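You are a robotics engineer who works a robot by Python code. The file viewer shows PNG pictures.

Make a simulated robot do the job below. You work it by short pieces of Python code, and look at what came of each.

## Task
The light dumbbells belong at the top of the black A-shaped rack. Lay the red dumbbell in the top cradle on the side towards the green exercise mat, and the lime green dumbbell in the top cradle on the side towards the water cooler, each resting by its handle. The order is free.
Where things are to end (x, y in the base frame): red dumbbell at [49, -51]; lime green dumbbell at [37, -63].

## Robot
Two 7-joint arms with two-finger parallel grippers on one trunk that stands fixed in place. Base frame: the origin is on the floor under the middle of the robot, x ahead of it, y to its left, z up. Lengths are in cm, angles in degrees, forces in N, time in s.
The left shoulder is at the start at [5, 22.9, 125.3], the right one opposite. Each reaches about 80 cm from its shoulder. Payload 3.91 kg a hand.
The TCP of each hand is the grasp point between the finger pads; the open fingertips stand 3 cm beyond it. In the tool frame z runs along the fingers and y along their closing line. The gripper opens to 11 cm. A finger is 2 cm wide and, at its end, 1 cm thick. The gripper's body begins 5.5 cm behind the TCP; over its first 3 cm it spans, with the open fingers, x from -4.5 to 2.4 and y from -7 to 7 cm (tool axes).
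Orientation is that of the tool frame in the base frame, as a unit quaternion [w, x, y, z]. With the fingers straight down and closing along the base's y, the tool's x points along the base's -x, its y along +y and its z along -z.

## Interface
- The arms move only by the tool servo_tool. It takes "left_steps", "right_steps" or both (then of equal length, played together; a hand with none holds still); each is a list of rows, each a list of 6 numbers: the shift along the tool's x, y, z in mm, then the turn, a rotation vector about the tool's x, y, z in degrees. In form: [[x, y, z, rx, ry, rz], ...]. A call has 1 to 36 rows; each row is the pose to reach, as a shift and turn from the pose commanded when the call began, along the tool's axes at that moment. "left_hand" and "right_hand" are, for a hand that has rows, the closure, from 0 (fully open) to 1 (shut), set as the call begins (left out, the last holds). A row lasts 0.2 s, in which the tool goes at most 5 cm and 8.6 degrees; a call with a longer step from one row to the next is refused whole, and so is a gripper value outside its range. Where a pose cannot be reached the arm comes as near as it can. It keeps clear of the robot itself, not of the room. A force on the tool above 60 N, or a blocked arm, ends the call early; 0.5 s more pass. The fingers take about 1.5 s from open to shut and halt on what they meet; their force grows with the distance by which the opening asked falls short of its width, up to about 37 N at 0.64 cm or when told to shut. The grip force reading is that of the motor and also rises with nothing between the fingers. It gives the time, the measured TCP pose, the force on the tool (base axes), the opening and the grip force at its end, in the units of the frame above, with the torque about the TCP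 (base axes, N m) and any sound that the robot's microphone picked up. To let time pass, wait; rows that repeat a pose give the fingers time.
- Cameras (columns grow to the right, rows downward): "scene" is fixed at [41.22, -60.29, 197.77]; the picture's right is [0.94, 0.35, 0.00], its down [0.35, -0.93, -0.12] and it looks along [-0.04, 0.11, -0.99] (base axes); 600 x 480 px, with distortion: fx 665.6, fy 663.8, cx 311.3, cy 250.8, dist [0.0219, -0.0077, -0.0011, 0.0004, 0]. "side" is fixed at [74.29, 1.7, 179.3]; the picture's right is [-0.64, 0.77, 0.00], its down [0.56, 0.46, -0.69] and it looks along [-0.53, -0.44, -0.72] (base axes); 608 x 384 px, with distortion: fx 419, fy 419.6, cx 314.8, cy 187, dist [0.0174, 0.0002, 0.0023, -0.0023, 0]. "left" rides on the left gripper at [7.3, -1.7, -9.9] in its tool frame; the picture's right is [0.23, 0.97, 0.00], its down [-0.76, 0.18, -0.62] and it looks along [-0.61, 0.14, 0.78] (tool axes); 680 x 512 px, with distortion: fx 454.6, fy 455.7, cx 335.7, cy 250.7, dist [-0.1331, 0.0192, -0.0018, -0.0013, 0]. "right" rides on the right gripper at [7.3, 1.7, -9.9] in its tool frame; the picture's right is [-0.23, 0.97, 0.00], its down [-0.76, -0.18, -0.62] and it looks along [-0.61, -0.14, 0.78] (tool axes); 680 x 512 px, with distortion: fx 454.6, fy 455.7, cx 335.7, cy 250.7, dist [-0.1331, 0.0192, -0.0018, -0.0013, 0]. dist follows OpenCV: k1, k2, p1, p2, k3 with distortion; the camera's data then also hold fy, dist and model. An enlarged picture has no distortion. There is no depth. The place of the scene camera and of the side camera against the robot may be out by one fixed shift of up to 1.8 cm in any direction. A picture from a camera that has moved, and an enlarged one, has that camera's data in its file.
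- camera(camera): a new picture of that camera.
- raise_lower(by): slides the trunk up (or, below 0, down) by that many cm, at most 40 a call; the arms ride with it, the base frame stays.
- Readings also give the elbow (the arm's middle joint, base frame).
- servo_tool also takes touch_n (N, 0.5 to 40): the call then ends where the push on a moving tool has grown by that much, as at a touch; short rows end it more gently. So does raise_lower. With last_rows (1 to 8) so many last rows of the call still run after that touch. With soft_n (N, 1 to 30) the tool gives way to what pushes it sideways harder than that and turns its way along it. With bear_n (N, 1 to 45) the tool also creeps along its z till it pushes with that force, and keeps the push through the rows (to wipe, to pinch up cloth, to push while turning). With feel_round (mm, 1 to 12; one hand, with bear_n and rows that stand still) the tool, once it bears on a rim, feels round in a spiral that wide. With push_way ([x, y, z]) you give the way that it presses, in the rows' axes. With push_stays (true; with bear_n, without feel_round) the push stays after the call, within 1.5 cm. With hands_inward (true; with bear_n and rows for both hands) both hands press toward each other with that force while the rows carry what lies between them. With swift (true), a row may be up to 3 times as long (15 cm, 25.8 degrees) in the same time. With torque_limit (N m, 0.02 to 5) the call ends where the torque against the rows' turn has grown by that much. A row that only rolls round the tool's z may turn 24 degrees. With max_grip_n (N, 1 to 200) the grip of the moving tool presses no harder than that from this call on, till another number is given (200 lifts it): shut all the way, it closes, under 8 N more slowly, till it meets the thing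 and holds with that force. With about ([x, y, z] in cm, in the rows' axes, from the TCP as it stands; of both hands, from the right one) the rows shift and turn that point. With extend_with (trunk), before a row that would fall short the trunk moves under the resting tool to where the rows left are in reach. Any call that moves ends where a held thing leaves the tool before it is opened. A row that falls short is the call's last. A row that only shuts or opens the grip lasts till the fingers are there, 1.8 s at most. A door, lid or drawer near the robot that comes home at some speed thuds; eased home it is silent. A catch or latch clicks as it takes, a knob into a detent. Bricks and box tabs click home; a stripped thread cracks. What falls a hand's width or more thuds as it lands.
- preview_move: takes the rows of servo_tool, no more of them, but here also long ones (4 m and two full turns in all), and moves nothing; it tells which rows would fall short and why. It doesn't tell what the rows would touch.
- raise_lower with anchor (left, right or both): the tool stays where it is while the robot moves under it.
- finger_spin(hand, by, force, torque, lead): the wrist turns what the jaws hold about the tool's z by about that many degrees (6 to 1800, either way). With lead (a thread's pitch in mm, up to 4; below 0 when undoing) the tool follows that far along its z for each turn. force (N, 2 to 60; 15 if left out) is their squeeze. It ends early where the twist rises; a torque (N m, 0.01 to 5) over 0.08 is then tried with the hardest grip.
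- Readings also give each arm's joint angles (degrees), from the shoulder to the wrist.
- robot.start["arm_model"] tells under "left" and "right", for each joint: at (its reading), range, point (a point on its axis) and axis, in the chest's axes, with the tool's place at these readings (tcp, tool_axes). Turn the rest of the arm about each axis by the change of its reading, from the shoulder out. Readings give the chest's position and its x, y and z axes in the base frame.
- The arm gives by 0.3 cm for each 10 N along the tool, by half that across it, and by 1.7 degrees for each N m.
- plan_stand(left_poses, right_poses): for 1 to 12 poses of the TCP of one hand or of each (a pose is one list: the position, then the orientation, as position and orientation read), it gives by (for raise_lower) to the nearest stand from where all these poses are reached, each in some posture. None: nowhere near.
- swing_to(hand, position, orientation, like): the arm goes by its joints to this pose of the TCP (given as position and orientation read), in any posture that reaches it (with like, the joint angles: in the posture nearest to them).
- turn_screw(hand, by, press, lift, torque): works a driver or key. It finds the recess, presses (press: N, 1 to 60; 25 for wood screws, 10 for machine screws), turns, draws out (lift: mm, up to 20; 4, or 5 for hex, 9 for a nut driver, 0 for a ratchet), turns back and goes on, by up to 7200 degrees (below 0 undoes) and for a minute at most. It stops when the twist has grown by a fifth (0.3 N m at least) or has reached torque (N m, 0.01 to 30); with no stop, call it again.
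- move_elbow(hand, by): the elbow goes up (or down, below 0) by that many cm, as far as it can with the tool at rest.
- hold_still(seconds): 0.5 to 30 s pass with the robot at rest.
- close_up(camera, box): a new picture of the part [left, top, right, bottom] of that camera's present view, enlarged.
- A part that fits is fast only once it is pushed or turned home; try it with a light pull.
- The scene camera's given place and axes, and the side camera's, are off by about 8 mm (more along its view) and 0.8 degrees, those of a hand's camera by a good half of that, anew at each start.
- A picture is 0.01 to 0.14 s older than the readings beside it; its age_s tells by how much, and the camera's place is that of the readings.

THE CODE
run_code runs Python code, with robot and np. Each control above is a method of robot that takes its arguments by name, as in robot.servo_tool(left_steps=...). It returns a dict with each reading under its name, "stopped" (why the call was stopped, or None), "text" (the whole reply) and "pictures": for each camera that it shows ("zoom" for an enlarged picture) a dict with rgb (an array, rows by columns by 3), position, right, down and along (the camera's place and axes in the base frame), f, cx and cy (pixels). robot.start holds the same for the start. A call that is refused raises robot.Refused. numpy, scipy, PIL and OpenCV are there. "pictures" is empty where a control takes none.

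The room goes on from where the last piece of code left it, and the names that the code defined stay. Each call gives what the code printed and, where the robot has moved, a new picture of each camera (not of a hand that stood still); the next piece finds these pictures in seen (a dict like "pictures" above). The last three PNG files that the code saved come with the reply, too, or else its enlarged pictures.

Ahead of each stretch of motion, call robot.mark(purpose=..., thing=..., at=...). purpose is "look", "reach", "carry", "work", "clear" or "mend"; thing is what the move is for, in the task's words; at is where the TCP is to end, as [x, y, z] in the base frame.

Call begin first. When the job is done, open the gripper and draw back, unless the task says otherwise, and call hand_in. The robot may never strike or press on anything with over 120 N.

Request:
begin()

```text
The code runs in /workdir/runs/start0.
time: 0.0
left_position: [28.94, -1.74, 131.41]
left_orientation: [0.001, -0.001, 1.0, 0.0]
left_contact_force: [-0.7, 0.2, 0.4]
left_torque: [0.0, -0.02, -0.01]
left_grip_width: 10.99
left_finger_force: 0.0
left_joint angles: [144.1, 12.8, -98.1, 99.5, -37.4, 87.7, -98.3]
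left_elbow: [23.34, 27.77, 149.63]
right_position: [34.89, -46.05, 134.48]
right_orientation: [-0.001, 0.0, 1.0, 0.0]
right_contact_force: [0.1, -0.4, 0.0]
right_torque: [0.01, -0.01, -0.05]
right_grip_width: 11.0
right_finger_force: 0.0
right_joint angles: [118.0, -10.7, 70.2, 87.0, 61.2, 113.8, 92.5]
right_elbow: [31.85, -19.0, 140.15]
trunk travel left (down, up): [-47.3, 3.0]
chest position: [-0.06, 0.11, 125.2]
chest axes: [[1.0, 0.0002, 0.0], [-0.0002, 1.0, 0.0], [0.0, 0.0, 1.0]]
at 0 s; pictures: scene, right, left, side
```

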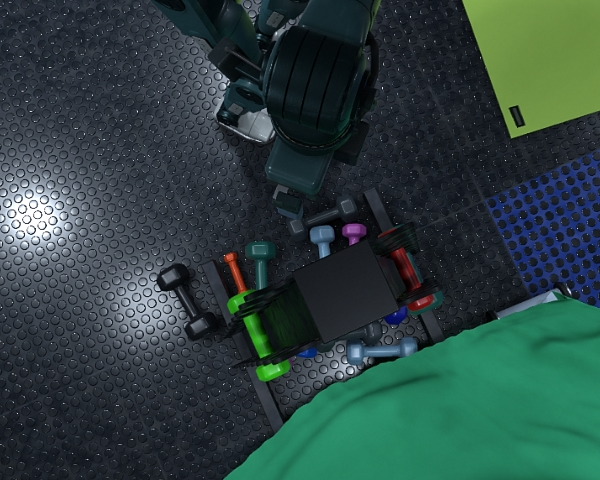

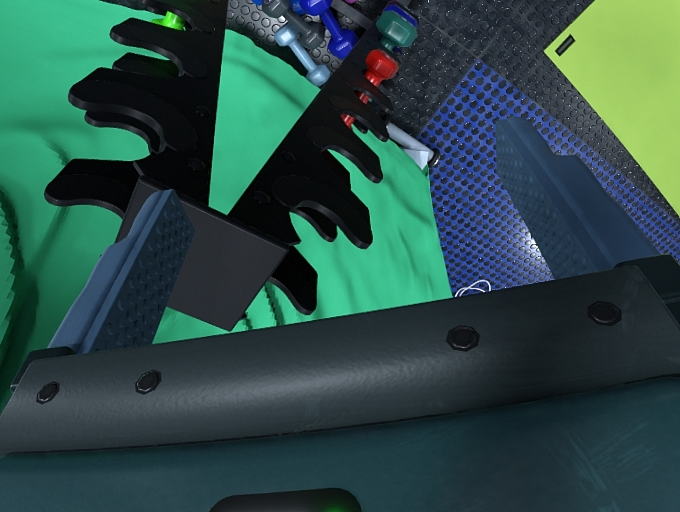

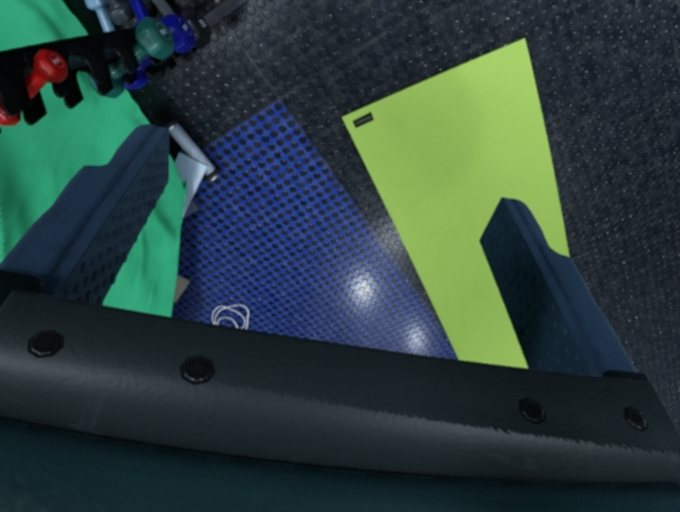

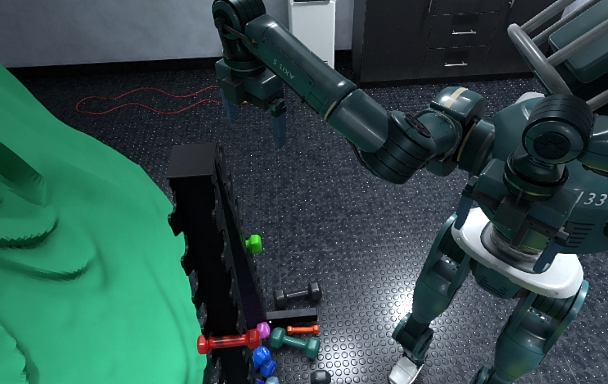

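```python
import numpy as np, cv2
from PIL import Image
print(robot.start.keys())
print(robot.start['arm_model'])
for k,p in robot.start['pictures'].items():
    print(k,{a:(b if a!='rgb' else b.shape) for a,b in p.items()})
Z={}
def zoom(name,cam,box,gamma=0.6):
    r=robot.close_up(camera=cam,box=box)
    p=r['pictures']['zoom']; Z[name]=p
    im=(255*(p['rgb']/255.)**gamma).astype(np.uint8)
    Image.fromarray(im).save(name+'.png')
    print(name,{a:(b if a!='rgb' else b.shape) for a,b in p.items()})
    return p
zoom('s1','scene',[200,190,460,400])
zoom('d1','side',[130,130,340,384])
zoom('r1','right',[20,0,440,340])
```

```text
dict_keys(['stopped', 'text', 'time', 'left_position', 'left_orientation', 'left_contact_force', 'left_torque', 'left_grip_width', 'left_finger_force', 'left_joint angles', 'left_elbow', 'right_position', 'right_orientation', 'right_contact_force', 'right_torque', 'right_grip_width', 'right_finger_force', 'right_joint angles', 'right_elbow', 'trunk travel left (down, up)', 'chest position', 'chest axes', 'pictures', 'arm_model'])
{'left': {'at': [144.05, 12.81, -98.15, 99.55, -37.42, 87.73, -98.25], 'range': [[-66.0, 170.0], [-23.0, 147.0], [-147.0, 147.0], [2.0, 144.0], [-164.0, 164.0], [-115.0, 115.0], [-172.0, 172.0]], 'point': [[5.0, 16.46, 0.0], [5.0, 22.9, 0.0], [10.32, 24.96, 7.34], [23.23, 27.84, 24.66], [25.84, 18.47, 25.89], [28.8, -1.7, 25.12], [28.81, -1.71, 19.62]], 'axis': [[0.0, -1.0, 0.0], [-0.8096, 0.0, 0.587], [-0.5724, -0.2217, -0.7894], [0.7829, 0.1382, -0.6065], [-0.1453, 0.9887, 0.0378], [0.9894, 0.1453, 0.0009], [-0.0011, 0.0018, 1.0]], 'slides': [False, False, False, False, False, False, False], 'tcp': [28.82, -1.73, 6.12], 'tool_axes': [[-1.0, -0.0018, -0.0011], [-0.0018, 1.0, -0.0018], [0.0011, -0.0018, -1.0]]}, 'right':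 {'at': [117.98, -10.7, 70.24, 87.03, 61.2, 113.81, 92.54], 'range': [[-66.0, 170.0], [-23.0, 147.0], [-147.0, 147.0], [2.0, 144.0], [-164.0, 164.0], [-115.0, 115.0], [-172.0, 172.0]], 'point': [[5.0, -16.46, 0.0], [5.0, -22.9, 0.0], [13.07, -21.17, 4.29], [31.89, -18.99, 15.05], [34.02, -27.3, 19.81], [34.85, -45.94, 28.05], [34.85, -45.94, 22.55]], 'axis': [[0.0, -1.0, 0.0], [0.4692, 0.0, -0.8831], [0.8678, 0.1857, 0.461], [0.497, -0.3322, -0.8017], [0.0408, -0.9139, 0.4039], [0.999, 0.0445, -0.0001], [-0.0001, -0.0002, -1.0]], 'slides': [False, False, False, False, False, False, False], 'tcp': [34.85, -45.95, 9.05], 'tool_axes': [[-1.0, -0.0001, 0.0001], [-0.0001, 1.0, -0.0002], [-0.0001, -0.0002, -1.0]]}}
scene {'position': array([ 41.22, -60.29, 197.77]), 'right': array([0.9375, 0.3481, 0.    ]), 'down': array([ 0.3457, -0.931 , -0.1172]), 'along': array([-0.0408,  0.1099, -0.9931]), 'f': 665.6, 'cx': 311.3, 'cy': 250.8, 'fy': 663.8, 'dist': array([ 0.0219, -0.0077, -0.0011,  0.0004,  0.    ]), 'model': 'radial', 'age_s': 0.097, 'rgb': (480, 600, 3)}
right {'position': array([ 27.38, -44.17, 144.12]), 'right': array([2.273e-01, 9.738e-01, 3.000e-04]), 'down': array([ 0.7617, -0.1779,  0.6229]), 'along': array([ 0.6066, -0.1414, -0.7823]), 'f': 454.6, 'cx': 335.7, 'cy': 250.7, 'fy': 455.7, 'dist': array([-0.1331,  0.0192, -0.0018, -0.0013,  0.    ]), 'model': 'radial', 'age_s': 0.092, 'rgb': (512, 680, 3)}
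left {'position': array([ 21.49,  -3.25, 141.47]), 'right': array([-0.2293,  0.9733, -0.0015]), 'down': array([0.7601, 0.1801, 0.6242]), 'along': array([ 0.6079,  0.142 , -0.7812]), 'f': 454.6, 'cx': 335.7, 'cy': 250.7, 'fy': 455.7, 'dist': array([-0.1331,  0.0192, -0.0018, -0.0013,  0.    ]), 'model': 'radial', 'age_s': 0.096, 'rgb': (512, 680, 3)}
side {'position': array([ 74.29,   1.7 , 179.3 ]), 'right': array([-0.638,  0.77 ,  0.   ]), 'down': array([ 0.556 ,  0.4607, -0.6918]), 'along': array([-0.5327, -0.4414, -0.7221]), 'f': 419.0, 'cx': 314.8, 'cy': 187.0, 'fy': 419.6, 'dist': array([ 0.0174,  0.0002,  0.0023, -0.0023,  0.    ]), 'model': 'radial', 'age_s': 0.093, 'rgb': (384, 608, 3)}
s1 {'position': array([ 41.22, -60.29, 197.77]), 'right': array([0.9375, 0.3481, 0.    ]), 'down': array([ 0.3457, -0.931 , -0.1172]), 'along': array([-0.0408,  0.1099, -0.9931]), 'f': 1514.0, 'cx': 257.6, 'cy': 138.4, 'age_s': 0.097, 'rgb': (479, 600, 3)}
d1 {'position': array([ 74.29,   1.7 , 179.3 ]), 'right': array([-0.638,  0.77 ,  0.   ]), 'down': array([ 0.556 ,  0.4607, -0.6918]), 'along': array([-0.5327, -0.4414, -0.7221]), 'f': 637.6, 'cx': 424.5, 'cy': 86.6, 'age_s': 0.093, 'rgb': (384, 608, 3)}
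r1 {'position': array([ 27.38, -44.17, 144.12]), 'right': array([2.273e-01, 9.738e-01, 3.000e-04]), 'down': array([ 0.7617, -0.1779,  0.6229]), 'along': array([ 0.6066, -0.1414, -0.7823]), 'f': 620.6, 'cx': 506.1, 'cy': 381.4, 'age_s': 0.092, 'rgb': (513, 680, 3)}
at 0 s; pictures: s1.png, d1.png, r1.png
```

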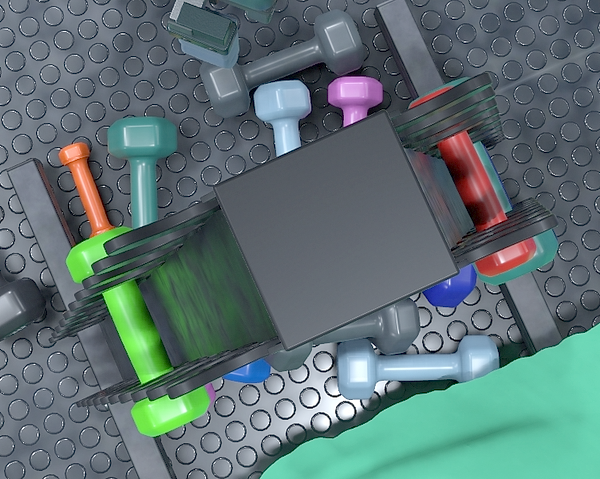

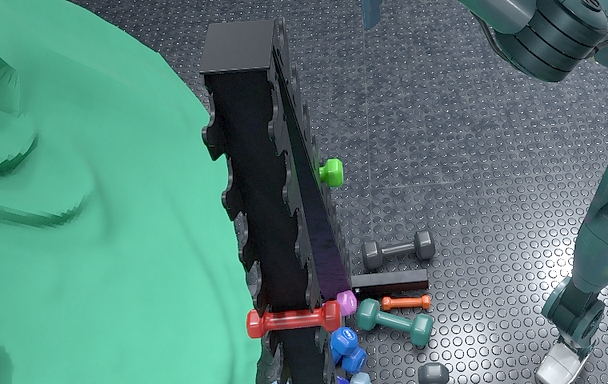

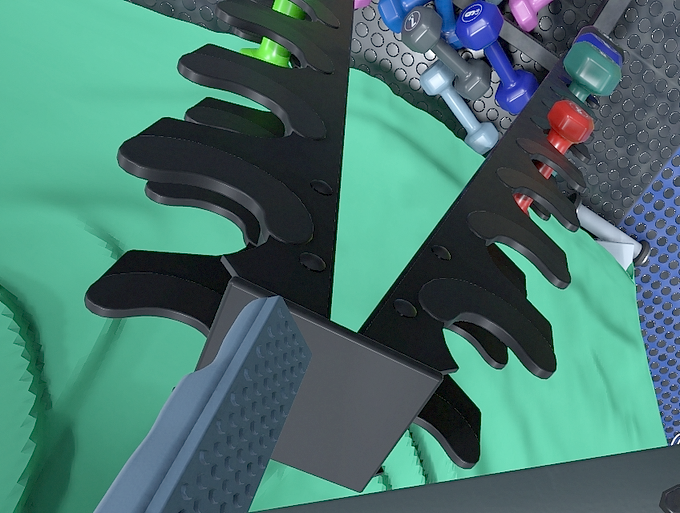

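```python
def zoom(name,cam,box,gamma=0.6,scale=1.5):
    r=robot.close_up(camera=cam,box=box)
    p=r['pictures']['zoom']; Z[name]=p
    im=(255*(p['rgb']/255.)**gamma).astype(np.uint8)
    Image.fromarray(im).save(name+'.png')
    print(name,{a:(b if a!='rgb' else b.shape) for a,b in p.items() if a in('f','cx','cy','rgb')})
    return p
zoom('l1','left',[0,0,240,180],0.5)
zoom('d2','side',[140,130,290,230],0.45)
zoom('d3','side',[160,284,310,384],0.45)
```

```text
l1 {'f': 1091.8, 'cx': 911.5, 'cy': 680.8, 'rgb': (513, 680, 3)}
d2 {'f': 1610.8, 'cx': 685.6, 'cy': 218.9, 'rgb': (384, 608, 3)}
d3 {'f': 1621.4, 'cx': 610.1, 'cy': -372.1, 'rgb': (384, 608, 3)}
at 0 s; pictures: l1.png, d2.png, d3.png
```

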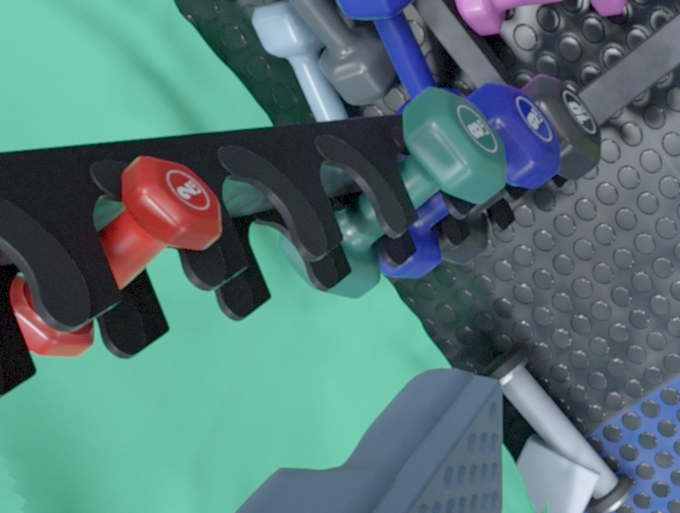

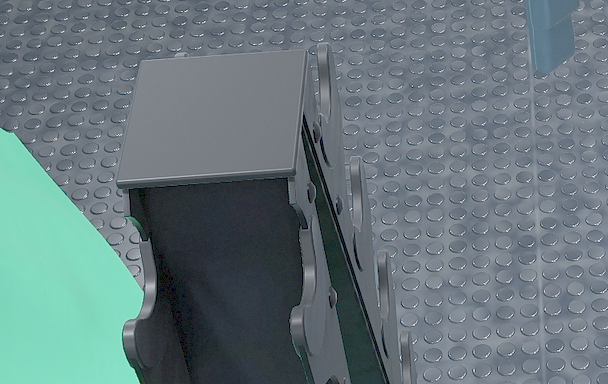

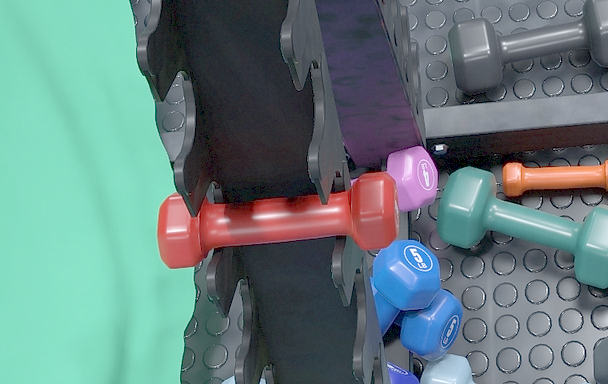

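```python
zoom('s2','scene',[210,275,335,385],0.5)
zoom('s3','scene',[340,215,465,320],0.5)
zoom('s4','scene',[275,230,410,350],0.5)
```

```text
s2 {'f': 2889.7, 'cx': 468.3, 'cy': -105.5, 'rgb': (479, 600, 3)}
s3 {'f': 3028.0, 'cx': -114.7, 'cy': 163.1, 'rgb': (479, 600, 3)}
s4 {'f': 2649.5, 'cx': 175.9, 'cy': 82.8, 'rgb': (479, 600, 3)}
at 0 s; pictures: s2.png, s3.png, s4.png
```

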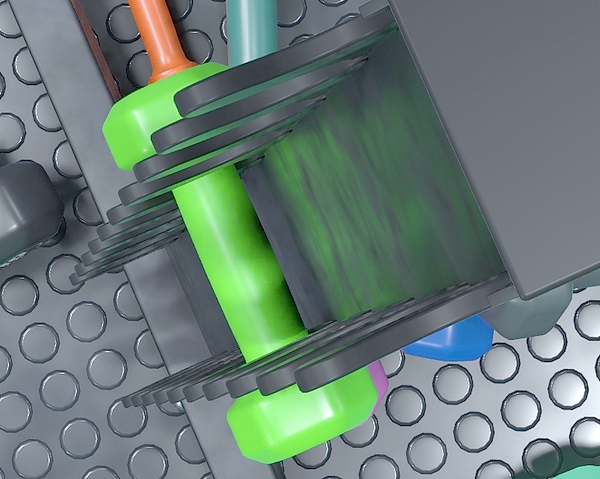

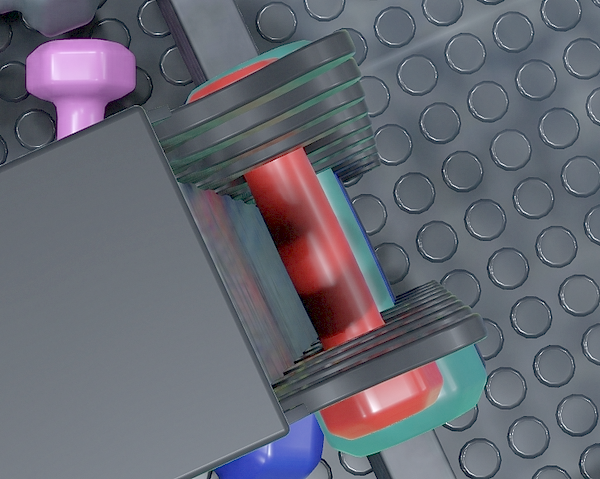

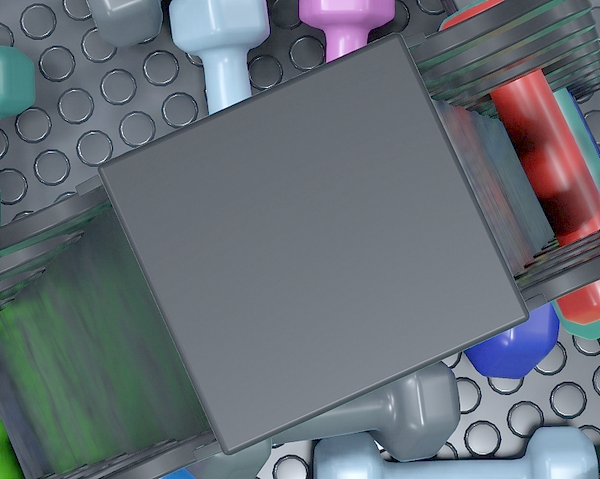

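```python
zoom('r2','right',[30,40,260,240],0.4)
zoom('r3','right',[200,150,430,340],0.4)
zoom('r4','right',[280,20,450,190],0.4)
```

```text
r2 {'f': 1061.5, 'cx': 820.4, 'cy': 538.0, 'rgb': (513, 680, 3)}
r3 {'f': 1210.2, 'cx': 396.5, 'cy': 271.6, 'rgb': (513, 680, 3)}
r4 {'f': 1299.9, 'cx': 251.1, 'cy': 686.6, 'rgb': (513, 680, 3)}
at 0 s; pictures: r2.png, r3.png, r4.png
```

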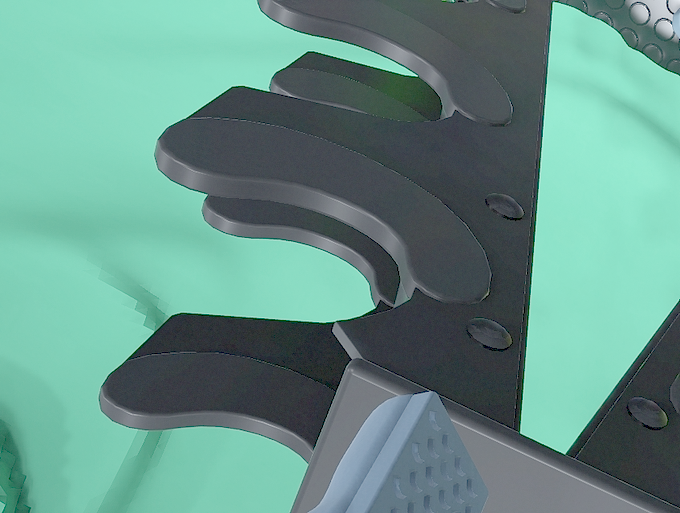

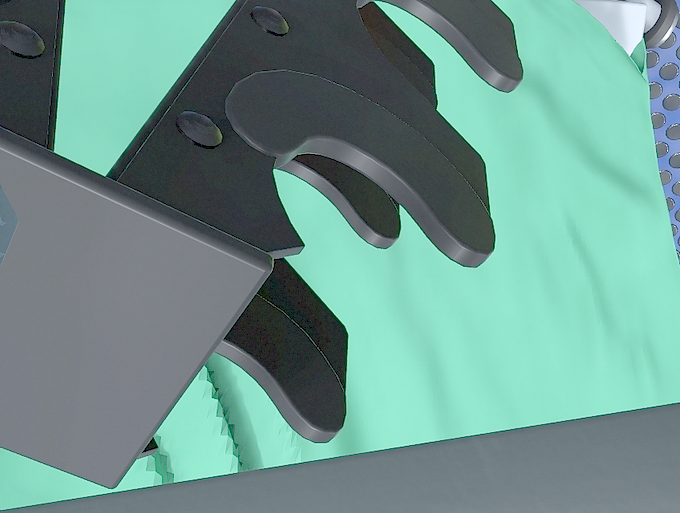

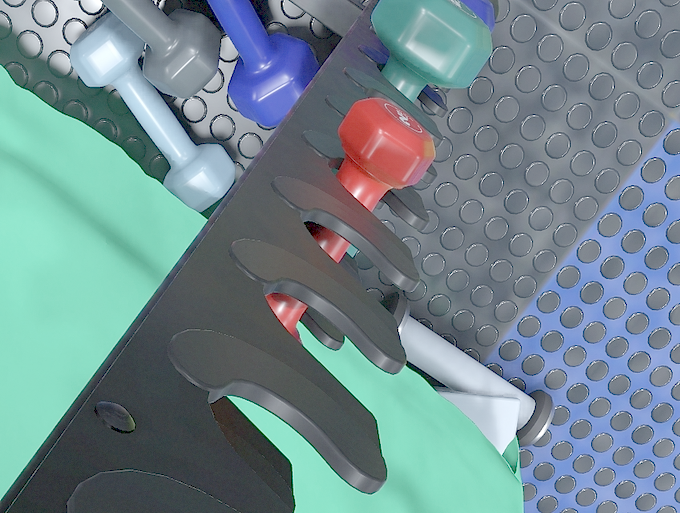

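```python
def ray(p,uv):
    if 'dist' in p:
        K=np.array([[p['f'],0,p['cx']],[0,p['fy'],p['cy']],[0,0,1]])
        x,y=cv2.undistortPoints(np.array([[uv]],float),K,p['dist'])[0,0]
    else:
        x=(uv[0]-p['cx'])/p['f']; y=(uv[1]-p['cy'])/p['f']
    d=p['along']+x*p['right']+y*p['down']
    return np.array(p['position'],float),d/np.linalg.norm(d)
def tri(obs):
    A=np.zeros((3,3));b=np.zeros(3);rs=[ray(Z[n],uv) for n,uv in obs]
    for o,d in rs:
        M=np.eye(3)-np.outer(d,d);A+=M;b+=M@o
    X=np.linalg.solve(A,b)
    return X,[round(float(np.linalg.norm(np.cross(X-o,d))),2) for o,d in rs]
def proj(p,X):
    X=np.atleast_2d(X)-p['position']
    c=np.stack([X@p['right'],X@p['down'],X@p['along']],1)
    if 'dist' in p:
        K=np.array([[p['f'],0,p['cx']],[0,p['fy'],p['cy']],[0,0,1]])
        return cv2.projectPoints(c,np.zeros(3),np.zeros(3),K,p['dist'])[0][:,0]
    return np.stack([p['cx']+p['f']*c[:,0]/c[:,2],p['cy']+p['f']*c[:,1]/c[:,2]],1)
np.set_printoptions(precision=2,suppress=True,linewidth=150)
pts={'A':[('s4',(99,168)),('d2',(307,50)),('r2',(352,360))],
'B':[('s4',(399,33)),('d2',(296,172)),('r3',(272,262))],
'C':[('s4',(529,317)),('d2',(117,182)),('r3',(113,488))],
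'D':[('s4',(224,455)),('d2',(140,60))],
'redcapnear':[('l1',(187,188)),('r4',(403,118)),('d3',(396,208))],
'redheadnear':[('l1',(171,203)),('r4',(387,143)),('d3',(374,211))],
'redheadfar':[('l1',(52,315)),('d3',(183,230)),('s3',(380,395))],
'tipRN':[('r3',(470,258)),('s3',(335,47)),('d2',(297,318))],
'tipRF':[('r3',(320,435)),('s3',(465,333)),('d2',(130,330))],
'tipLN':[('r2',(168,168)),('s2',(195,97)),('d2',(323,47))],
'tipLF':[('r2',(110,412)),('s2',(315,373)),('d2',(180,54))],
'limeheadnear':[('s2',(172,115)),('d1',(333,172))],
}
for k,o in pts.items():
    print(k,*tri(o))
```

```text
A [ 36.51 -55.7  123.97] [0.76, 0.22, 0.91]
B [ 42.99 -49.44 123.57] [1.05, 0.2, 1.14]
C [ 49.06 -55.59 123.6 ] [0.99, 0.16, 1.04]
D [ 43.   -61.34 124.18] [0.03, 0.03]
redcapnear [ 47.47 -40.22  73.89] [0.54, 0.61, 0.83]
redheadnear [ 48.53 -41.23  73.91] [0.57, 0.61, 0.84]
redheadfar [ 57.62 -48.75  75.33] [0.51, 0.23, 0.58]
tipRN [ 47.35 -45.61 119.12] [1.22, 1.18, 0.25]
tipRF [ 52.98 -51.37 119.03] [1.12, 1.1, 0.25]
tipLN [ 32.7  -59.83 119.73] [0.88, 0.55, 0.41]
tipLF [ 38.28 -65.58 119.56] [0.79, 0.58, 0.28]
limeheadnear [ 27.98 -59.98  76.69] [0.14, 0.14]
at 0 s; pictures: none, as the robot has not moved
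```

```python
def draw(name,P,out=None,gamma=0.5,col=(255,255,0),lines=False):
    p=Z[name]; im=(255*(p['rgb']/255.)**gamma).astype(np.uint8).copy()
    for q in P:
        uv=proj(p,np.array(q,float))
        if len(uv)>1 and lines:
            cv2.polylines(im,[np.round(uv*16).astype(np.int32)],False,col,1,cv2.LINE_AA,4)
        else:
            for a in uv: cv2.circle(im,tuple(int(round(x)) for x in a),2,col,-1)
    Image.fromarray(im).save(out or name+'_o.png')
zoom('d4','side',[200,70,320,160],0.5)
zoom('d5','side',[205,212,305,275],0.6)
zoom('s5','scene',[240,160,340,240],0.5)
T=np.array(robot.start['right_position'])
P=[[T+[dx,s*dy,-3] for dx,dy in[(-1,5.5),(1,5.5),(1,6.5),(-1,6.5),(-1,5.5)]] for s in(1,-1)]
draw('d4',P,'d4.png',lines=True);draw('s5',P,'s5.png',lines=True)
```

```text
d4 {'f': 1789.4, 'cx': 536.9, 'cy': 499.1, 'rgb': (384, 608, 3)}
d5 {'f': 2554.6, 'cx': 667.2, 'cy': -151.2, 'rgb': (384, 608, 3)}
s5 {'f': 3977.0, 'cx': 427.1, 'cy': 543.3, 'rgb': (479, 600, 3)}
at 0 s; pictures: d5.png, d4.png, s5.png
```

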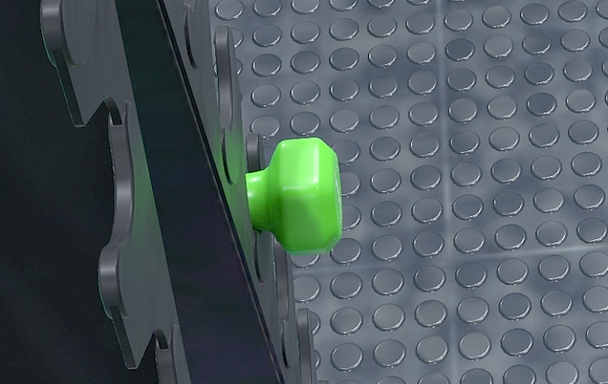

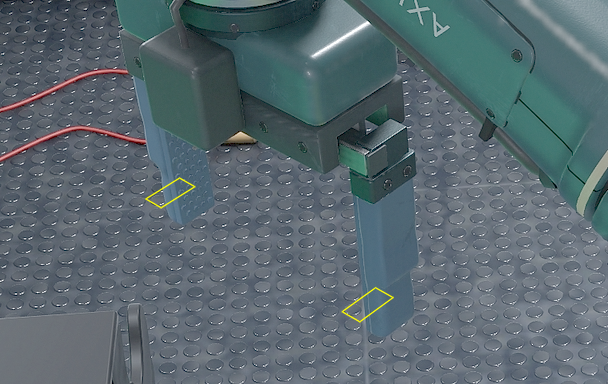

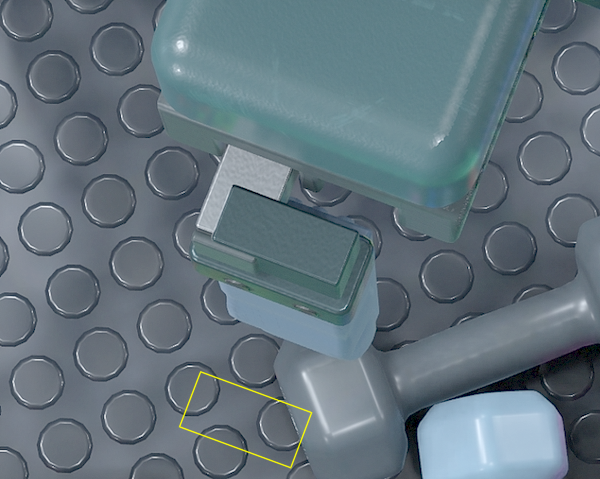

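```python
zoom('r5','right',[470,100,610,205],0.5)
zoom('r6','right',[90,170,230,275],0.5)
draw('r5',P,'r5.png',lines=True);draw('r6',P,'r6.png',lines=True)
zoom('s6','scene',[470,90,600,220],0.7)
zoom('r7','right',[460,10,600,115],0.7)
zoom('l2','left',[260,70,400,175],0.7)
ims=[np.array(Image.open(n+'.png')) for n in('s6','r7','l2')]
W=np.zeros((513,600+680*2,3),np.uint8);x=0
for i in ims: W[:i.shape[0],x:x+i.shape[1]]=i;x+=i.shape[1]
Image.fromarray(W).save('floor.png')
draw('r5',P,'r5o.png',lines=True);draw('r6',P,'r6o.png',lines=True)
```

```text
r5 {'f': 1953.3, 'cx': -585.3, 'cy': 700.9, 'rgb': (513, 680, 3)}
r6 {'f': 2062.4, 'cx': 1162.7, 'cy': 388.7, 'rgb': (513, 680, 3)}
s6 {'f': 2451.0, 'cx': -520.4, 'cy': 591.5, 'rgb': (479, 600, 3)}
r7 {'f': 1878.3, 'cx': -522.3, 'cy': 1084.5, 'rgb': (513, 680, 3)}
l2 {'f': 2146.2, 'cx': 367.1, 'cy': 870.5, 'rgb': (513, 680, 3)}
at 0 s; pictures: floor.png, r5o.png, r6o.png
```

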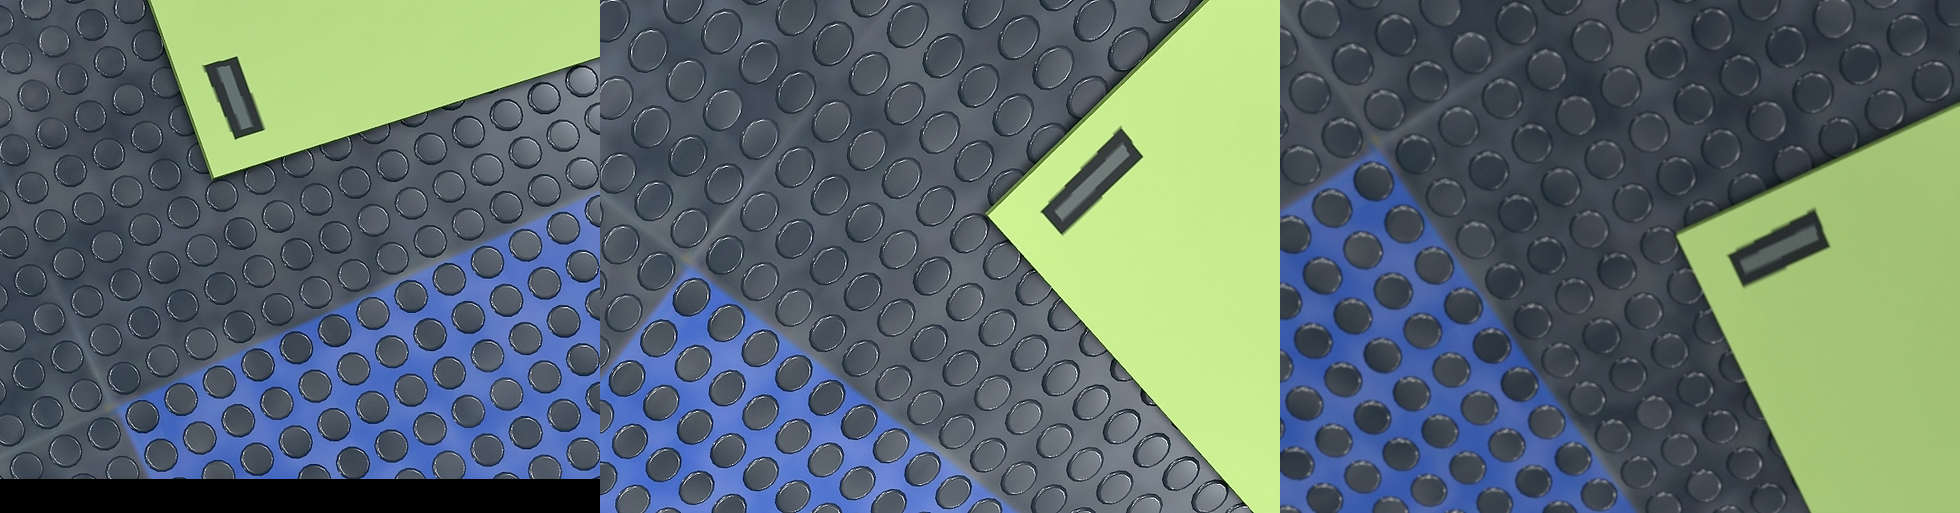

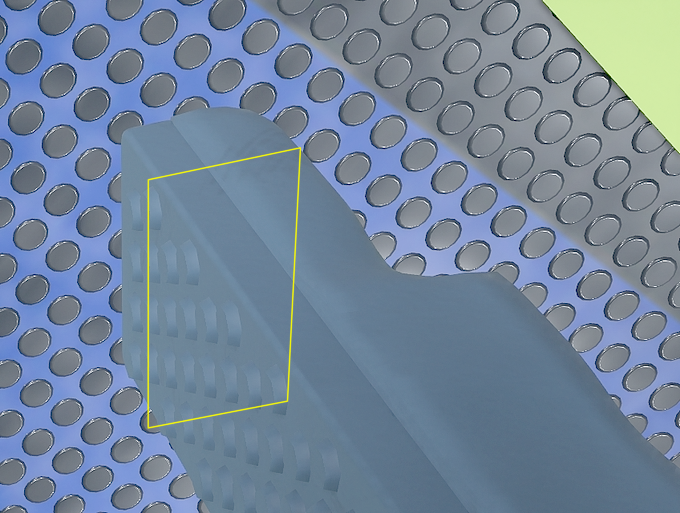

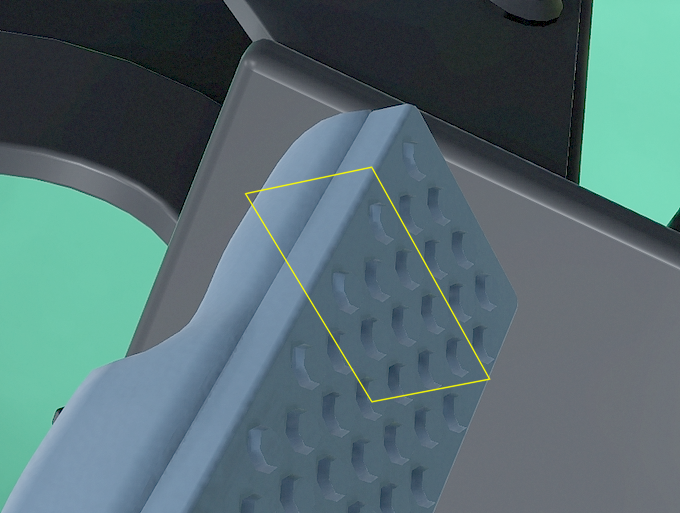

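```python
from scipy.spatial.transform import Rotation as Rot
from scipy.optimize import least_squares
CAM={'s':0,'d':1,'r':2,'l':3}
def Rq(q): return Rot.from_quat([q[1],q[2],q[3],q[0]]).as_matrix()
def qR(R):
    q=Rot.from_matrix(R).as_quat(); return [q[3],q[0],q[1],q[2]]
def corr(p,c):
    R=np.stack([p['right'],p['down'],p['along']],1)
    R2=R@Rot.from_rotvec(np.radians(c[3:])).as_matrix()
    q=dict(p);q['position']=p['position']+R@c[:3];q['right'],q['down'],q['along']=R2.T
    return q
R0=Rq(robot.start['right_orientation']);T0=np.array(robot.start['right_position'])
# known: (tool point, picture, pixel, sigma px)
known=[((1,5.5,3),'r5',(123,128),6),((-1,5.5,3),'r5',(125,370),8),((1,-5.5,3),'r6',(412,102),6),((-1,-5.5,3),'r6',(519,302),6),
((-1,6.4,3),'d4',(381,339),3),((1,6.4,3),'d4',(413,315),3),((-1,-5.5,3),'d4',(181,224),2),((1,-5.5,3),'d4',(214,204),2),
((1,-6.9,0),'s5',(228,313),15),((-1,-6.9,0),'s5',(358,360),15)]
free={k:[(n,uv,3) for n,uv in pts[k]] for k in 'ABCD'}
for k in('tipRN','tipRF','tipLN','tipLF'): free[k]=[(n,uv,7) for n,uv in pts[k]]
free['redcap']=[(n,uv,2) for n,uv in pts['redcapnear']]
free['mat']=[('s6',(214,178),1.5),('r7',(388,215),1.5),('l2',(397,236),1.5)]
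free['lab']=[('s6',(234,97),1.5),('r7',(492,181),1.5),('l2',(499,248),1.5)]
free['stud']=[('s6',(142,416),1.5),('r7',(92,297),1.5),('l2',(94,181),1.5)]
free['stud2']=[('s6',(411,297),1.5),('r7',(323,469),1.5),('l2',(294,458),1.5)]
zfix={'stud':(0.1,0.3),'stud2':(0.1,0.3)}
def BA(free,known,extra=None,show=True):
    names=list(free)
    x0=np.concatenate([np.zeros(24),np.zeros(3),[0]]+[tri([(n,uv) for n,uv,s in free[k]])[0] for k in names])
    def res(x,pr=False):
        C=x[:24].reshape(4,6);sh=x[24:27];dl=x[27];X=dict(zip(names,x[28:].reshape(-1,3)))
        r=[]
        for ci,cn in enumerate(['scene','side']):
            p=robot.start['pictures'][cn];R=np.stack([p['right'],p['down'],p['along']],1)
            r+=list((C[ci,:3]-R.T@sh)/[.45,.45,.8])+list(C[ci,3:]/.5)
        for ci in(2,3): r+=list(C[ci,:3]/[.25,.25,.4])+list(C[ci,3:]/.3)
        r+=list(sh/0.9)+[dl/.2]
        for t,n,uv,s in known:
            e=proj(corr(Z[n],C[CAM[n[0]]]),T0+R0@(np.array(t)+[0,0,dl]))[0]-uv; r+=list(e/s)
            if pr: print(t,n,e)
        for k in names:
            es=[]
            for n,uv,s in free[k]:
                e=proj(corr(Z[n],C[CAM[n[0]]]),X[k])[0]-uv; r+=list(e/s);es.append(e)
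            if k in zfix: r.append((X[k][2]-zfix[k][0])/zfix[k][1])
            if pr: print(k,X[k],np.round(es,1).tolist())
        r+=[(X[k][2]-X['A'][2])/.05 for k in 'BCD']
        if extra: r+=extra(X)
        return np.array(r)
    s=least_squares(res,x0)
    if show: res(s.x,True);print(s.x[:24].reshape(4,6),s.x[24:28],s.cost)
    return s.x[:24].reshape(4,6),dict(zip(names,s.x[28:].reshape(-1,3)))
CC,XX=BA(free,known)
```

```text
(1, 5.5, 3) r5 [-0.36 -1.57]
(-1, 5.5, 3) r5 [-1.15 -1.8 ]
(1, -5.5, 3) r6 [-1.36 -1.78]
(-1, -5.5, 3) r6 [1.95 6.76]
(-1, 6.4, 3) d4 [-0.92 -0.39]
(1, 6.4, 3) d4 [ 0.04 -1.23]
(-1, -5.5, 3) d4 [0.22 0.93]
(1, -5.5, 3) d4 [ 0.64 -0.75]
(1, -6.9, 0) s5 [6.24 4.08]
(-1, -6.9, 0) s5 [-7.56  1.02]
A [ 36.46 -57.16 123.57] [[0.2, -1.4], [0.1, 0.7], [-1.2, 0.8]]
B [ 42.94 -50.66 123.57] [[-0.9, -0.3], [-0.9, -1.0], [0.7, 0.7]]
C [ 49.09 -56.82 123.59] [[-0.0, 0.4], [-0.8, 1.1], [0.1, -1.2]]
D [ 42.56 -63.39 123.58] [[0.3, 0.8], [1.6, 0.4]]
tipRN [ 47.26 -46.78 119.14] [[1.5, 0.6], [-1.4, 0.9], [-0.4, 0.4]]
tipRF [ 52.95 -52.54 119.09] [[-0.1, 0.5], [-0.8, -0.5], [-0.8, 0.9]]
tipLN [ 32.55 -61.54 119.15] [[0.4, -1.9], [2.0, 0.7], [-1.4, -3.1]]
tipLF [ 38.25 -67.23 119.19] [[-0.8, -1.5], [2.2, 0.2], [0.3, -1.3]]
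redcap [ 47.57 -40.83  73.84] [[-0.3, -0.3], [0.4, -0.2], [-0.5, 0.3]]
mat [76.26 11.26  0.98] [[0.1, -0.0], [0.1, 0.3], [-0.0, -0.4]]
lab [75.52 18.22  1.08] [[-0.4, 0.2], [0.1, -0.0], [0.1, 0.3]]
stud [77.46 -9.33  0.19] [[0.4, 0.4], [-0.1, -0.2], [0.3, -0.2]]
stud2 [94.72  7.94  0.03] [[-0.1, -0.5], [-0.2, -0.1], [-0.4, 0.3]]
[[-0.76  1.08  0.33 -0.54 -0.39 -0.52]
 [-0.72 -0.76  0.32 -0.17 -0.19  0.28]
 [-0.07  0.38 -0.43 -0.03  0.06 -0.1 ]
 [-0.04 -0.07 -0.26  0.14 -0.13  0.17]] [-0.26 -1.06 -0.    0.27] 9.492599698684417
at 0 s; pictures: none, as the robot has not moved
```

```python
def PC(n): return corr(Z[n],CC[CAM[n[0]]])
O=np.mean([XX[k] for k in 'ABCD'],0);O[2]=0
U=XX['B']-XX['A']+XX['C']-XX['D']+XX['tipRN']-XX['tipLN']+XX['tipRF']-XX['tipLF'];U[2]=0;U/=np.linalg.norm(U)
V=np.array([-U[1],U[0],0]);EZ=np.array([0,0,1.])
print(O,np.degrees(np.arctan2(U[1],U[0])))
def Wp(u,v,z): return O+u*U+v*V+z*EZ
def Lp(X): X=np.array(X)-O; return np.array([X@U,X@V,X@EZ])
for k in XX: print(k,Lp(XX[k]))
def rect(n,v,u0,u1,z0,z1,s=40,out=None,gamma=0.4,P=None,step=1):
    p=PC(n)
    uu,zz=np.meshgrid(np.arange(u0,u1,1/s),np.arange(z1,z0,-1/s))
    X=O+uu.reshape(-1,1)*U+v*V+zz.reshape(-1,1)*EZ
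    uv=proj(p,X).astype(np.float32).reshape(*uu.shape,2)
    im=cv2.remap(p['rgb'],uv[...,0],uv[...,1],cv2.INTER_CUBIC)
    im=(255*(im/255.)**gamma).astype(np.uint8)
    ov=im.copy()
    for u in range(int(np.ceil(u0)),int(u1)+1,step):
        x=int((u-u0)*s);cv2.line(ov,(x,0),(x,im.shape[0]),(255,255,0),1)
    for z in range(int(np.ceil(z0)),int(z1)+1,step):
        y=int((z1-z)*s);cv2.line(ov,(0,y),(im.shape[1],y),(255,255,0),1)
    im=cv2.addWeighted(im,.8,ov,.2,0)
    for u in range(int(np.ceil(u0)),int(u1)+1,step): cv2.putText(im,str(u),(int((u-u0)*s)+2,12),0,.4,(255,0,0),1)
    for z in range(int(np.ceil(z0)),int(z1)+1,step): cv2.putText(im,str(z),(2,int((z1-z)*s)-2),0,.4,(255,0,0),1)
    for q in (P or []):
        q=np.array(q);cv2.polylines(im,[np.round(np.stack([(q[:,0]-u0)*s,(z1-q[:,1])*s],1)*16).astype(np.int32)],False,(255,0,255),1,cv2.LINE_AA,4)
    Image.fromarray(im).save(out or n+'_rect.png')
rect('r2',4.36,-13,1,102,125)
rect('r3',4.36,-1,13,102,125)
rect('l1',4.36,4,24,48,84,s=28)
```

```text
[ 42.76 -57.01   0.  ] 45.07224217633599
A [ -4.56   4.35 123.57]
B [  4.62   4.36 123.57]
C [  4.6   -4.35 123.59]
D [ -4.66  -4.36 123.58]
tipRN [ 10.42   4.04 119.14]
tipRF [ 10.36  -4.05 119.09]
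tipLN [-10.42   4.03 119.15]
tipLF [-10.42  -4.02 119.19]
redcap [14.85  8.03 73.84]
mat [71.99 24.5   0.98]
lab [76.39 29.94  1.08]
stud [58.26  9.11  0.19]
stud2 [82.67  9.08  0.03]
at 0 s; pictures: r2_rect.png, r3_rect.png, l1_rect.png
```

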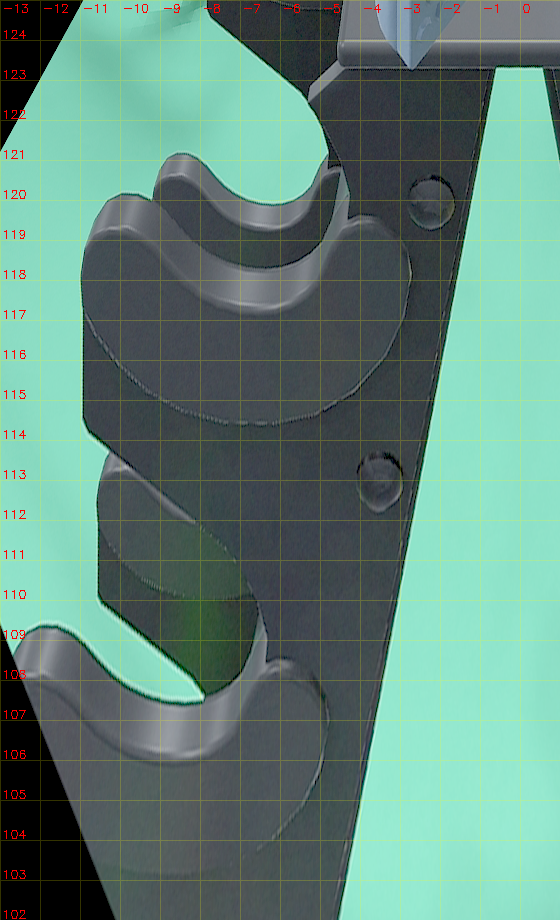

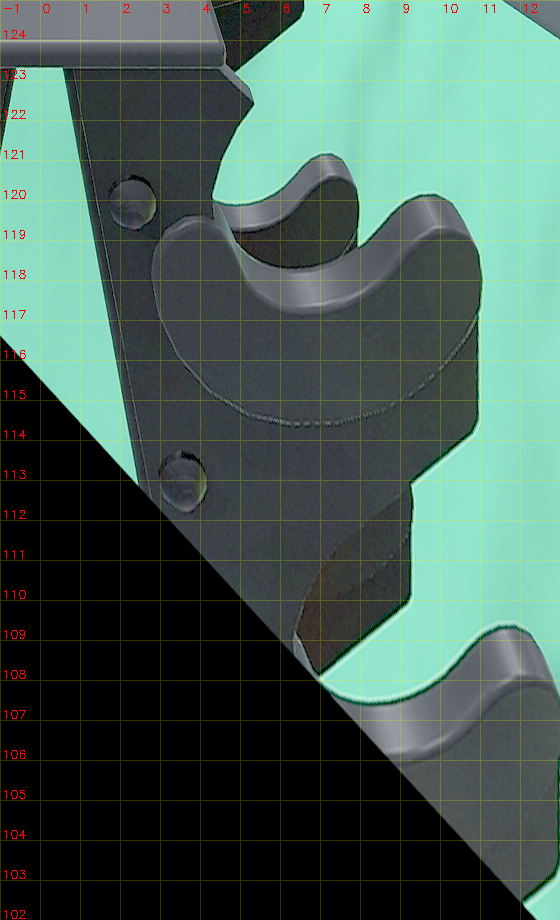

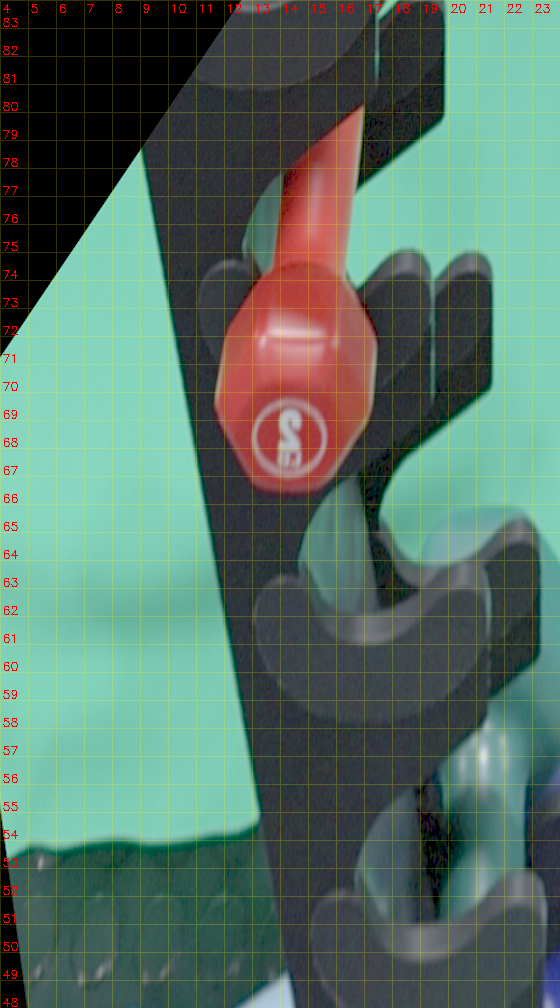

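```python
def dbmodel(u,z,vc,L,hl,af,rh,roll=0,ch=0.6):
    P=[]
    a=np.radians(np.arange(7)*60+roll);Rr=af/2/np.cos(np.pi/6)
    for s in(1,-1):
        v0=vc+s*(L/2-ch);v1=vc+s*(L/2-hl+ch)
        for v in(v0,v1): P.append([Wp(u+Rr*np.cos(t),v,z+Rr*np.sin(t)) for t in a])
        for t in a[:6]: P.append([Wp(u+Rr*np.cos(t),v,z+Rr*np.sin(t)) for v in(v0,v1)])
        P.append([Wp(u+.28*af*np.cos(t),vc+s*L/2,z+.28*af*np.sin(t)) for t in np.linspace(0,2*np.pi,24)])
        P.append([Wp(u+rh*np.cos(t),vc+s*(L/2-hl),z+rh*np.sin(t)) for t in np.linspace(0,2*np.pi,24)])
    P.append([Wp(u,vc-L/2,z),Wp(u,vc+L/2,z)])
    return P
def ov(n,P,box=None,k=2,gamma=0.6):
    p=PC(n); im=(255*(p['rgb']/255.)**gamma).astype(np.uint8)
    if box is None:
        uv=np.concatenate([proj(p,np.array(q)) for q in P]);m=25
        box=[max(0,int(uv[:,0].min()-m)),max(0,int(uv[:,1].min()-m)),min(im.shape[1],int(uv[:,0].max()+m)),min(im.shape[0],int(uv[:,1].max()+m))]
    im=cv2.resize(im[box[1]:box[3],box[0]:box[2]],None,fx=k,fy=k,interpolation=cv2.INTER_CUBIC)
    for q in P:
        uv=(proj(p,np.array(q,float))-box[:2]+.5)*k-.5
        cv2.polylines(im,[np.round(uv*16).astype(np.int32)],False,(0,0,255),1,cv2.LINE_AA,4)
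    return im
def cat(ims,out):
    W=np.zeros((max(i.shape[0] for i in ims),sum(i.shape[1] for i in ims),3),np.uint8);x=0
    for i in ims: W[:i.shape[0],x:x+i.shape[1]]=i;x+=i.shape[1]
    Image.fromarray(W).save(out)
Pr=dbmodel(14.85,73.84,-0.5,17.1,3.3,5.2,1.45)
cat([ov('d3',Pr),ov('s3',Pr,k=1.3),ov('l1',Pr)],'red.png')
Pl=dbmodel(-12.85,85.15,1.0,17.1,3.3,5.2,1.45)
cat([ov('d5',Pl),ov('s2',Pl,k=1.3),ov('r1',Pl)],'lime.png')
```

```text
at 0 s; pictures: red.png, lime.png
```

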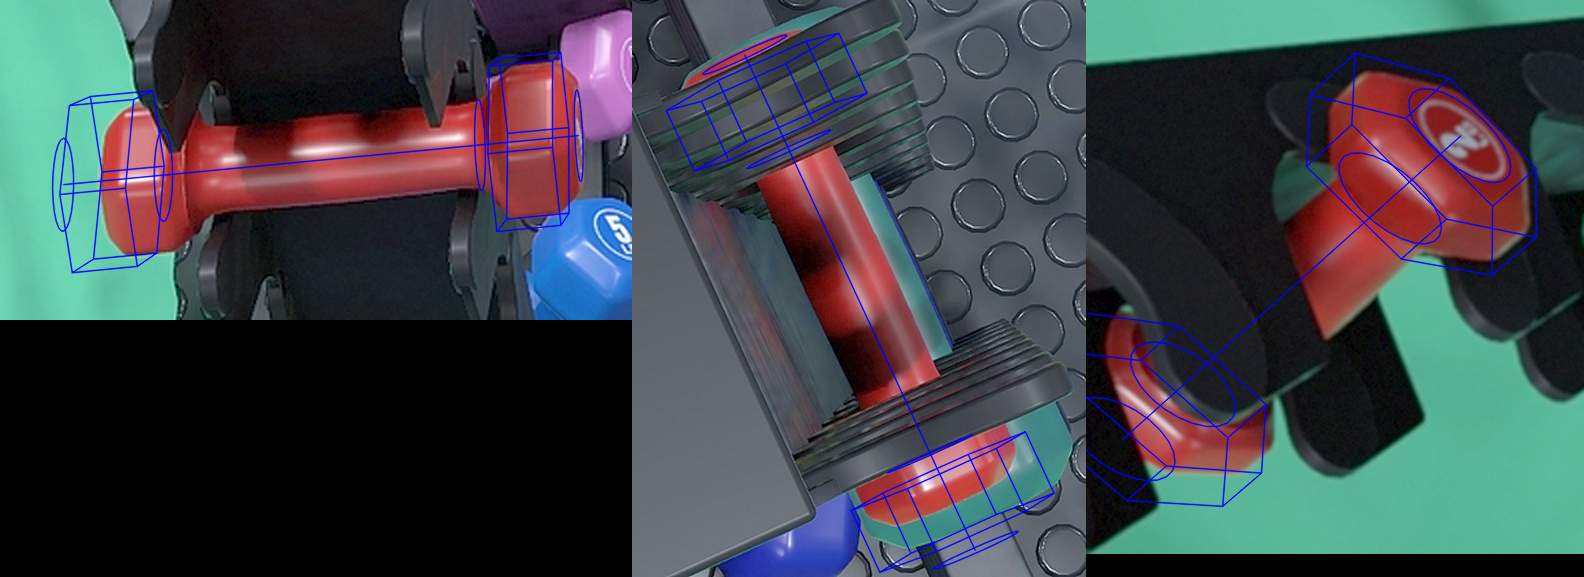

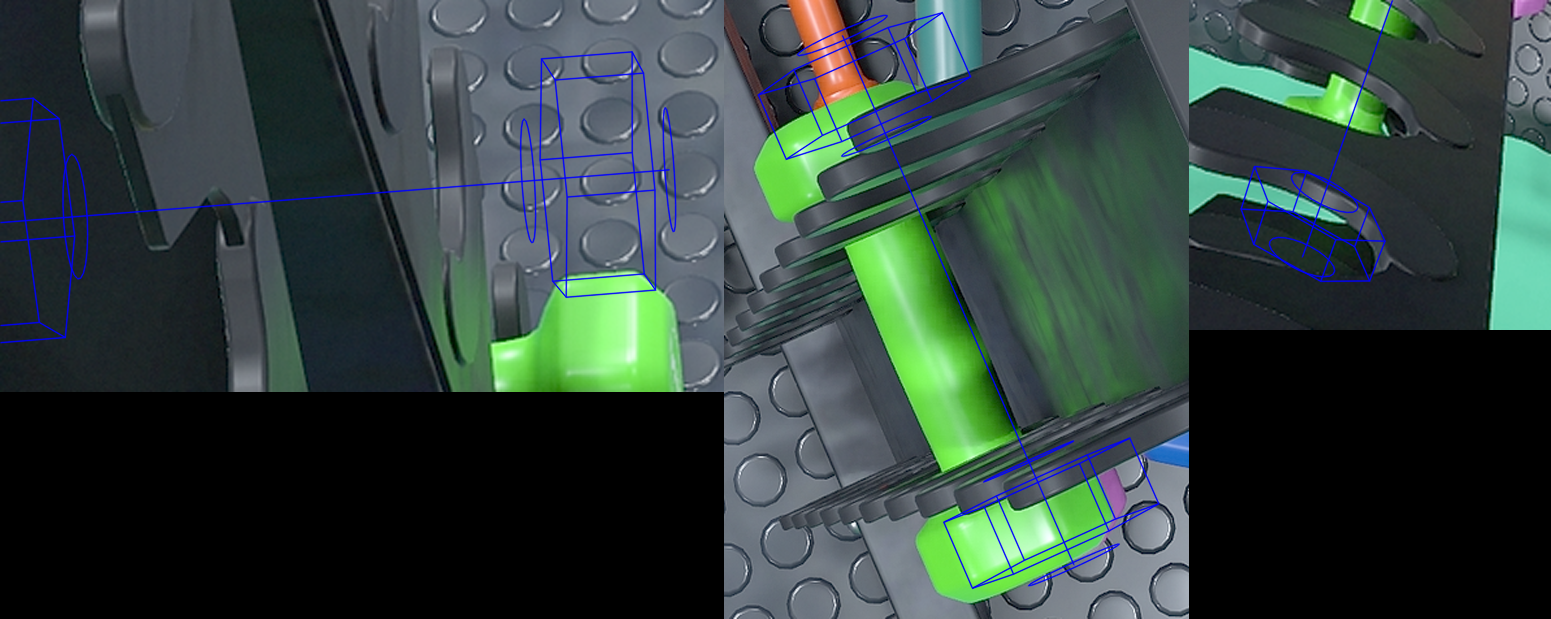

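```python
Pr=dbmodel(14.85,73.84,0.15,15.7,3.0,4.8,1.4)
cat([ov('d3',Pr),ov('s3',Pr,k=1.3),ov('r4',Pr)],'red.png')
Pl=dbmodel(-14.9,73.95,0.1,17.6,3.4,5.5,1.5,ch=.7)
cat([ov('d5',Pl,box=[180,100,380,290],k=3),ov('s2',Pl,k=1.3),ov('r1',Pl)],'lime.png')
```

```text
at 0 s; pictures: red.png, lime.png
```

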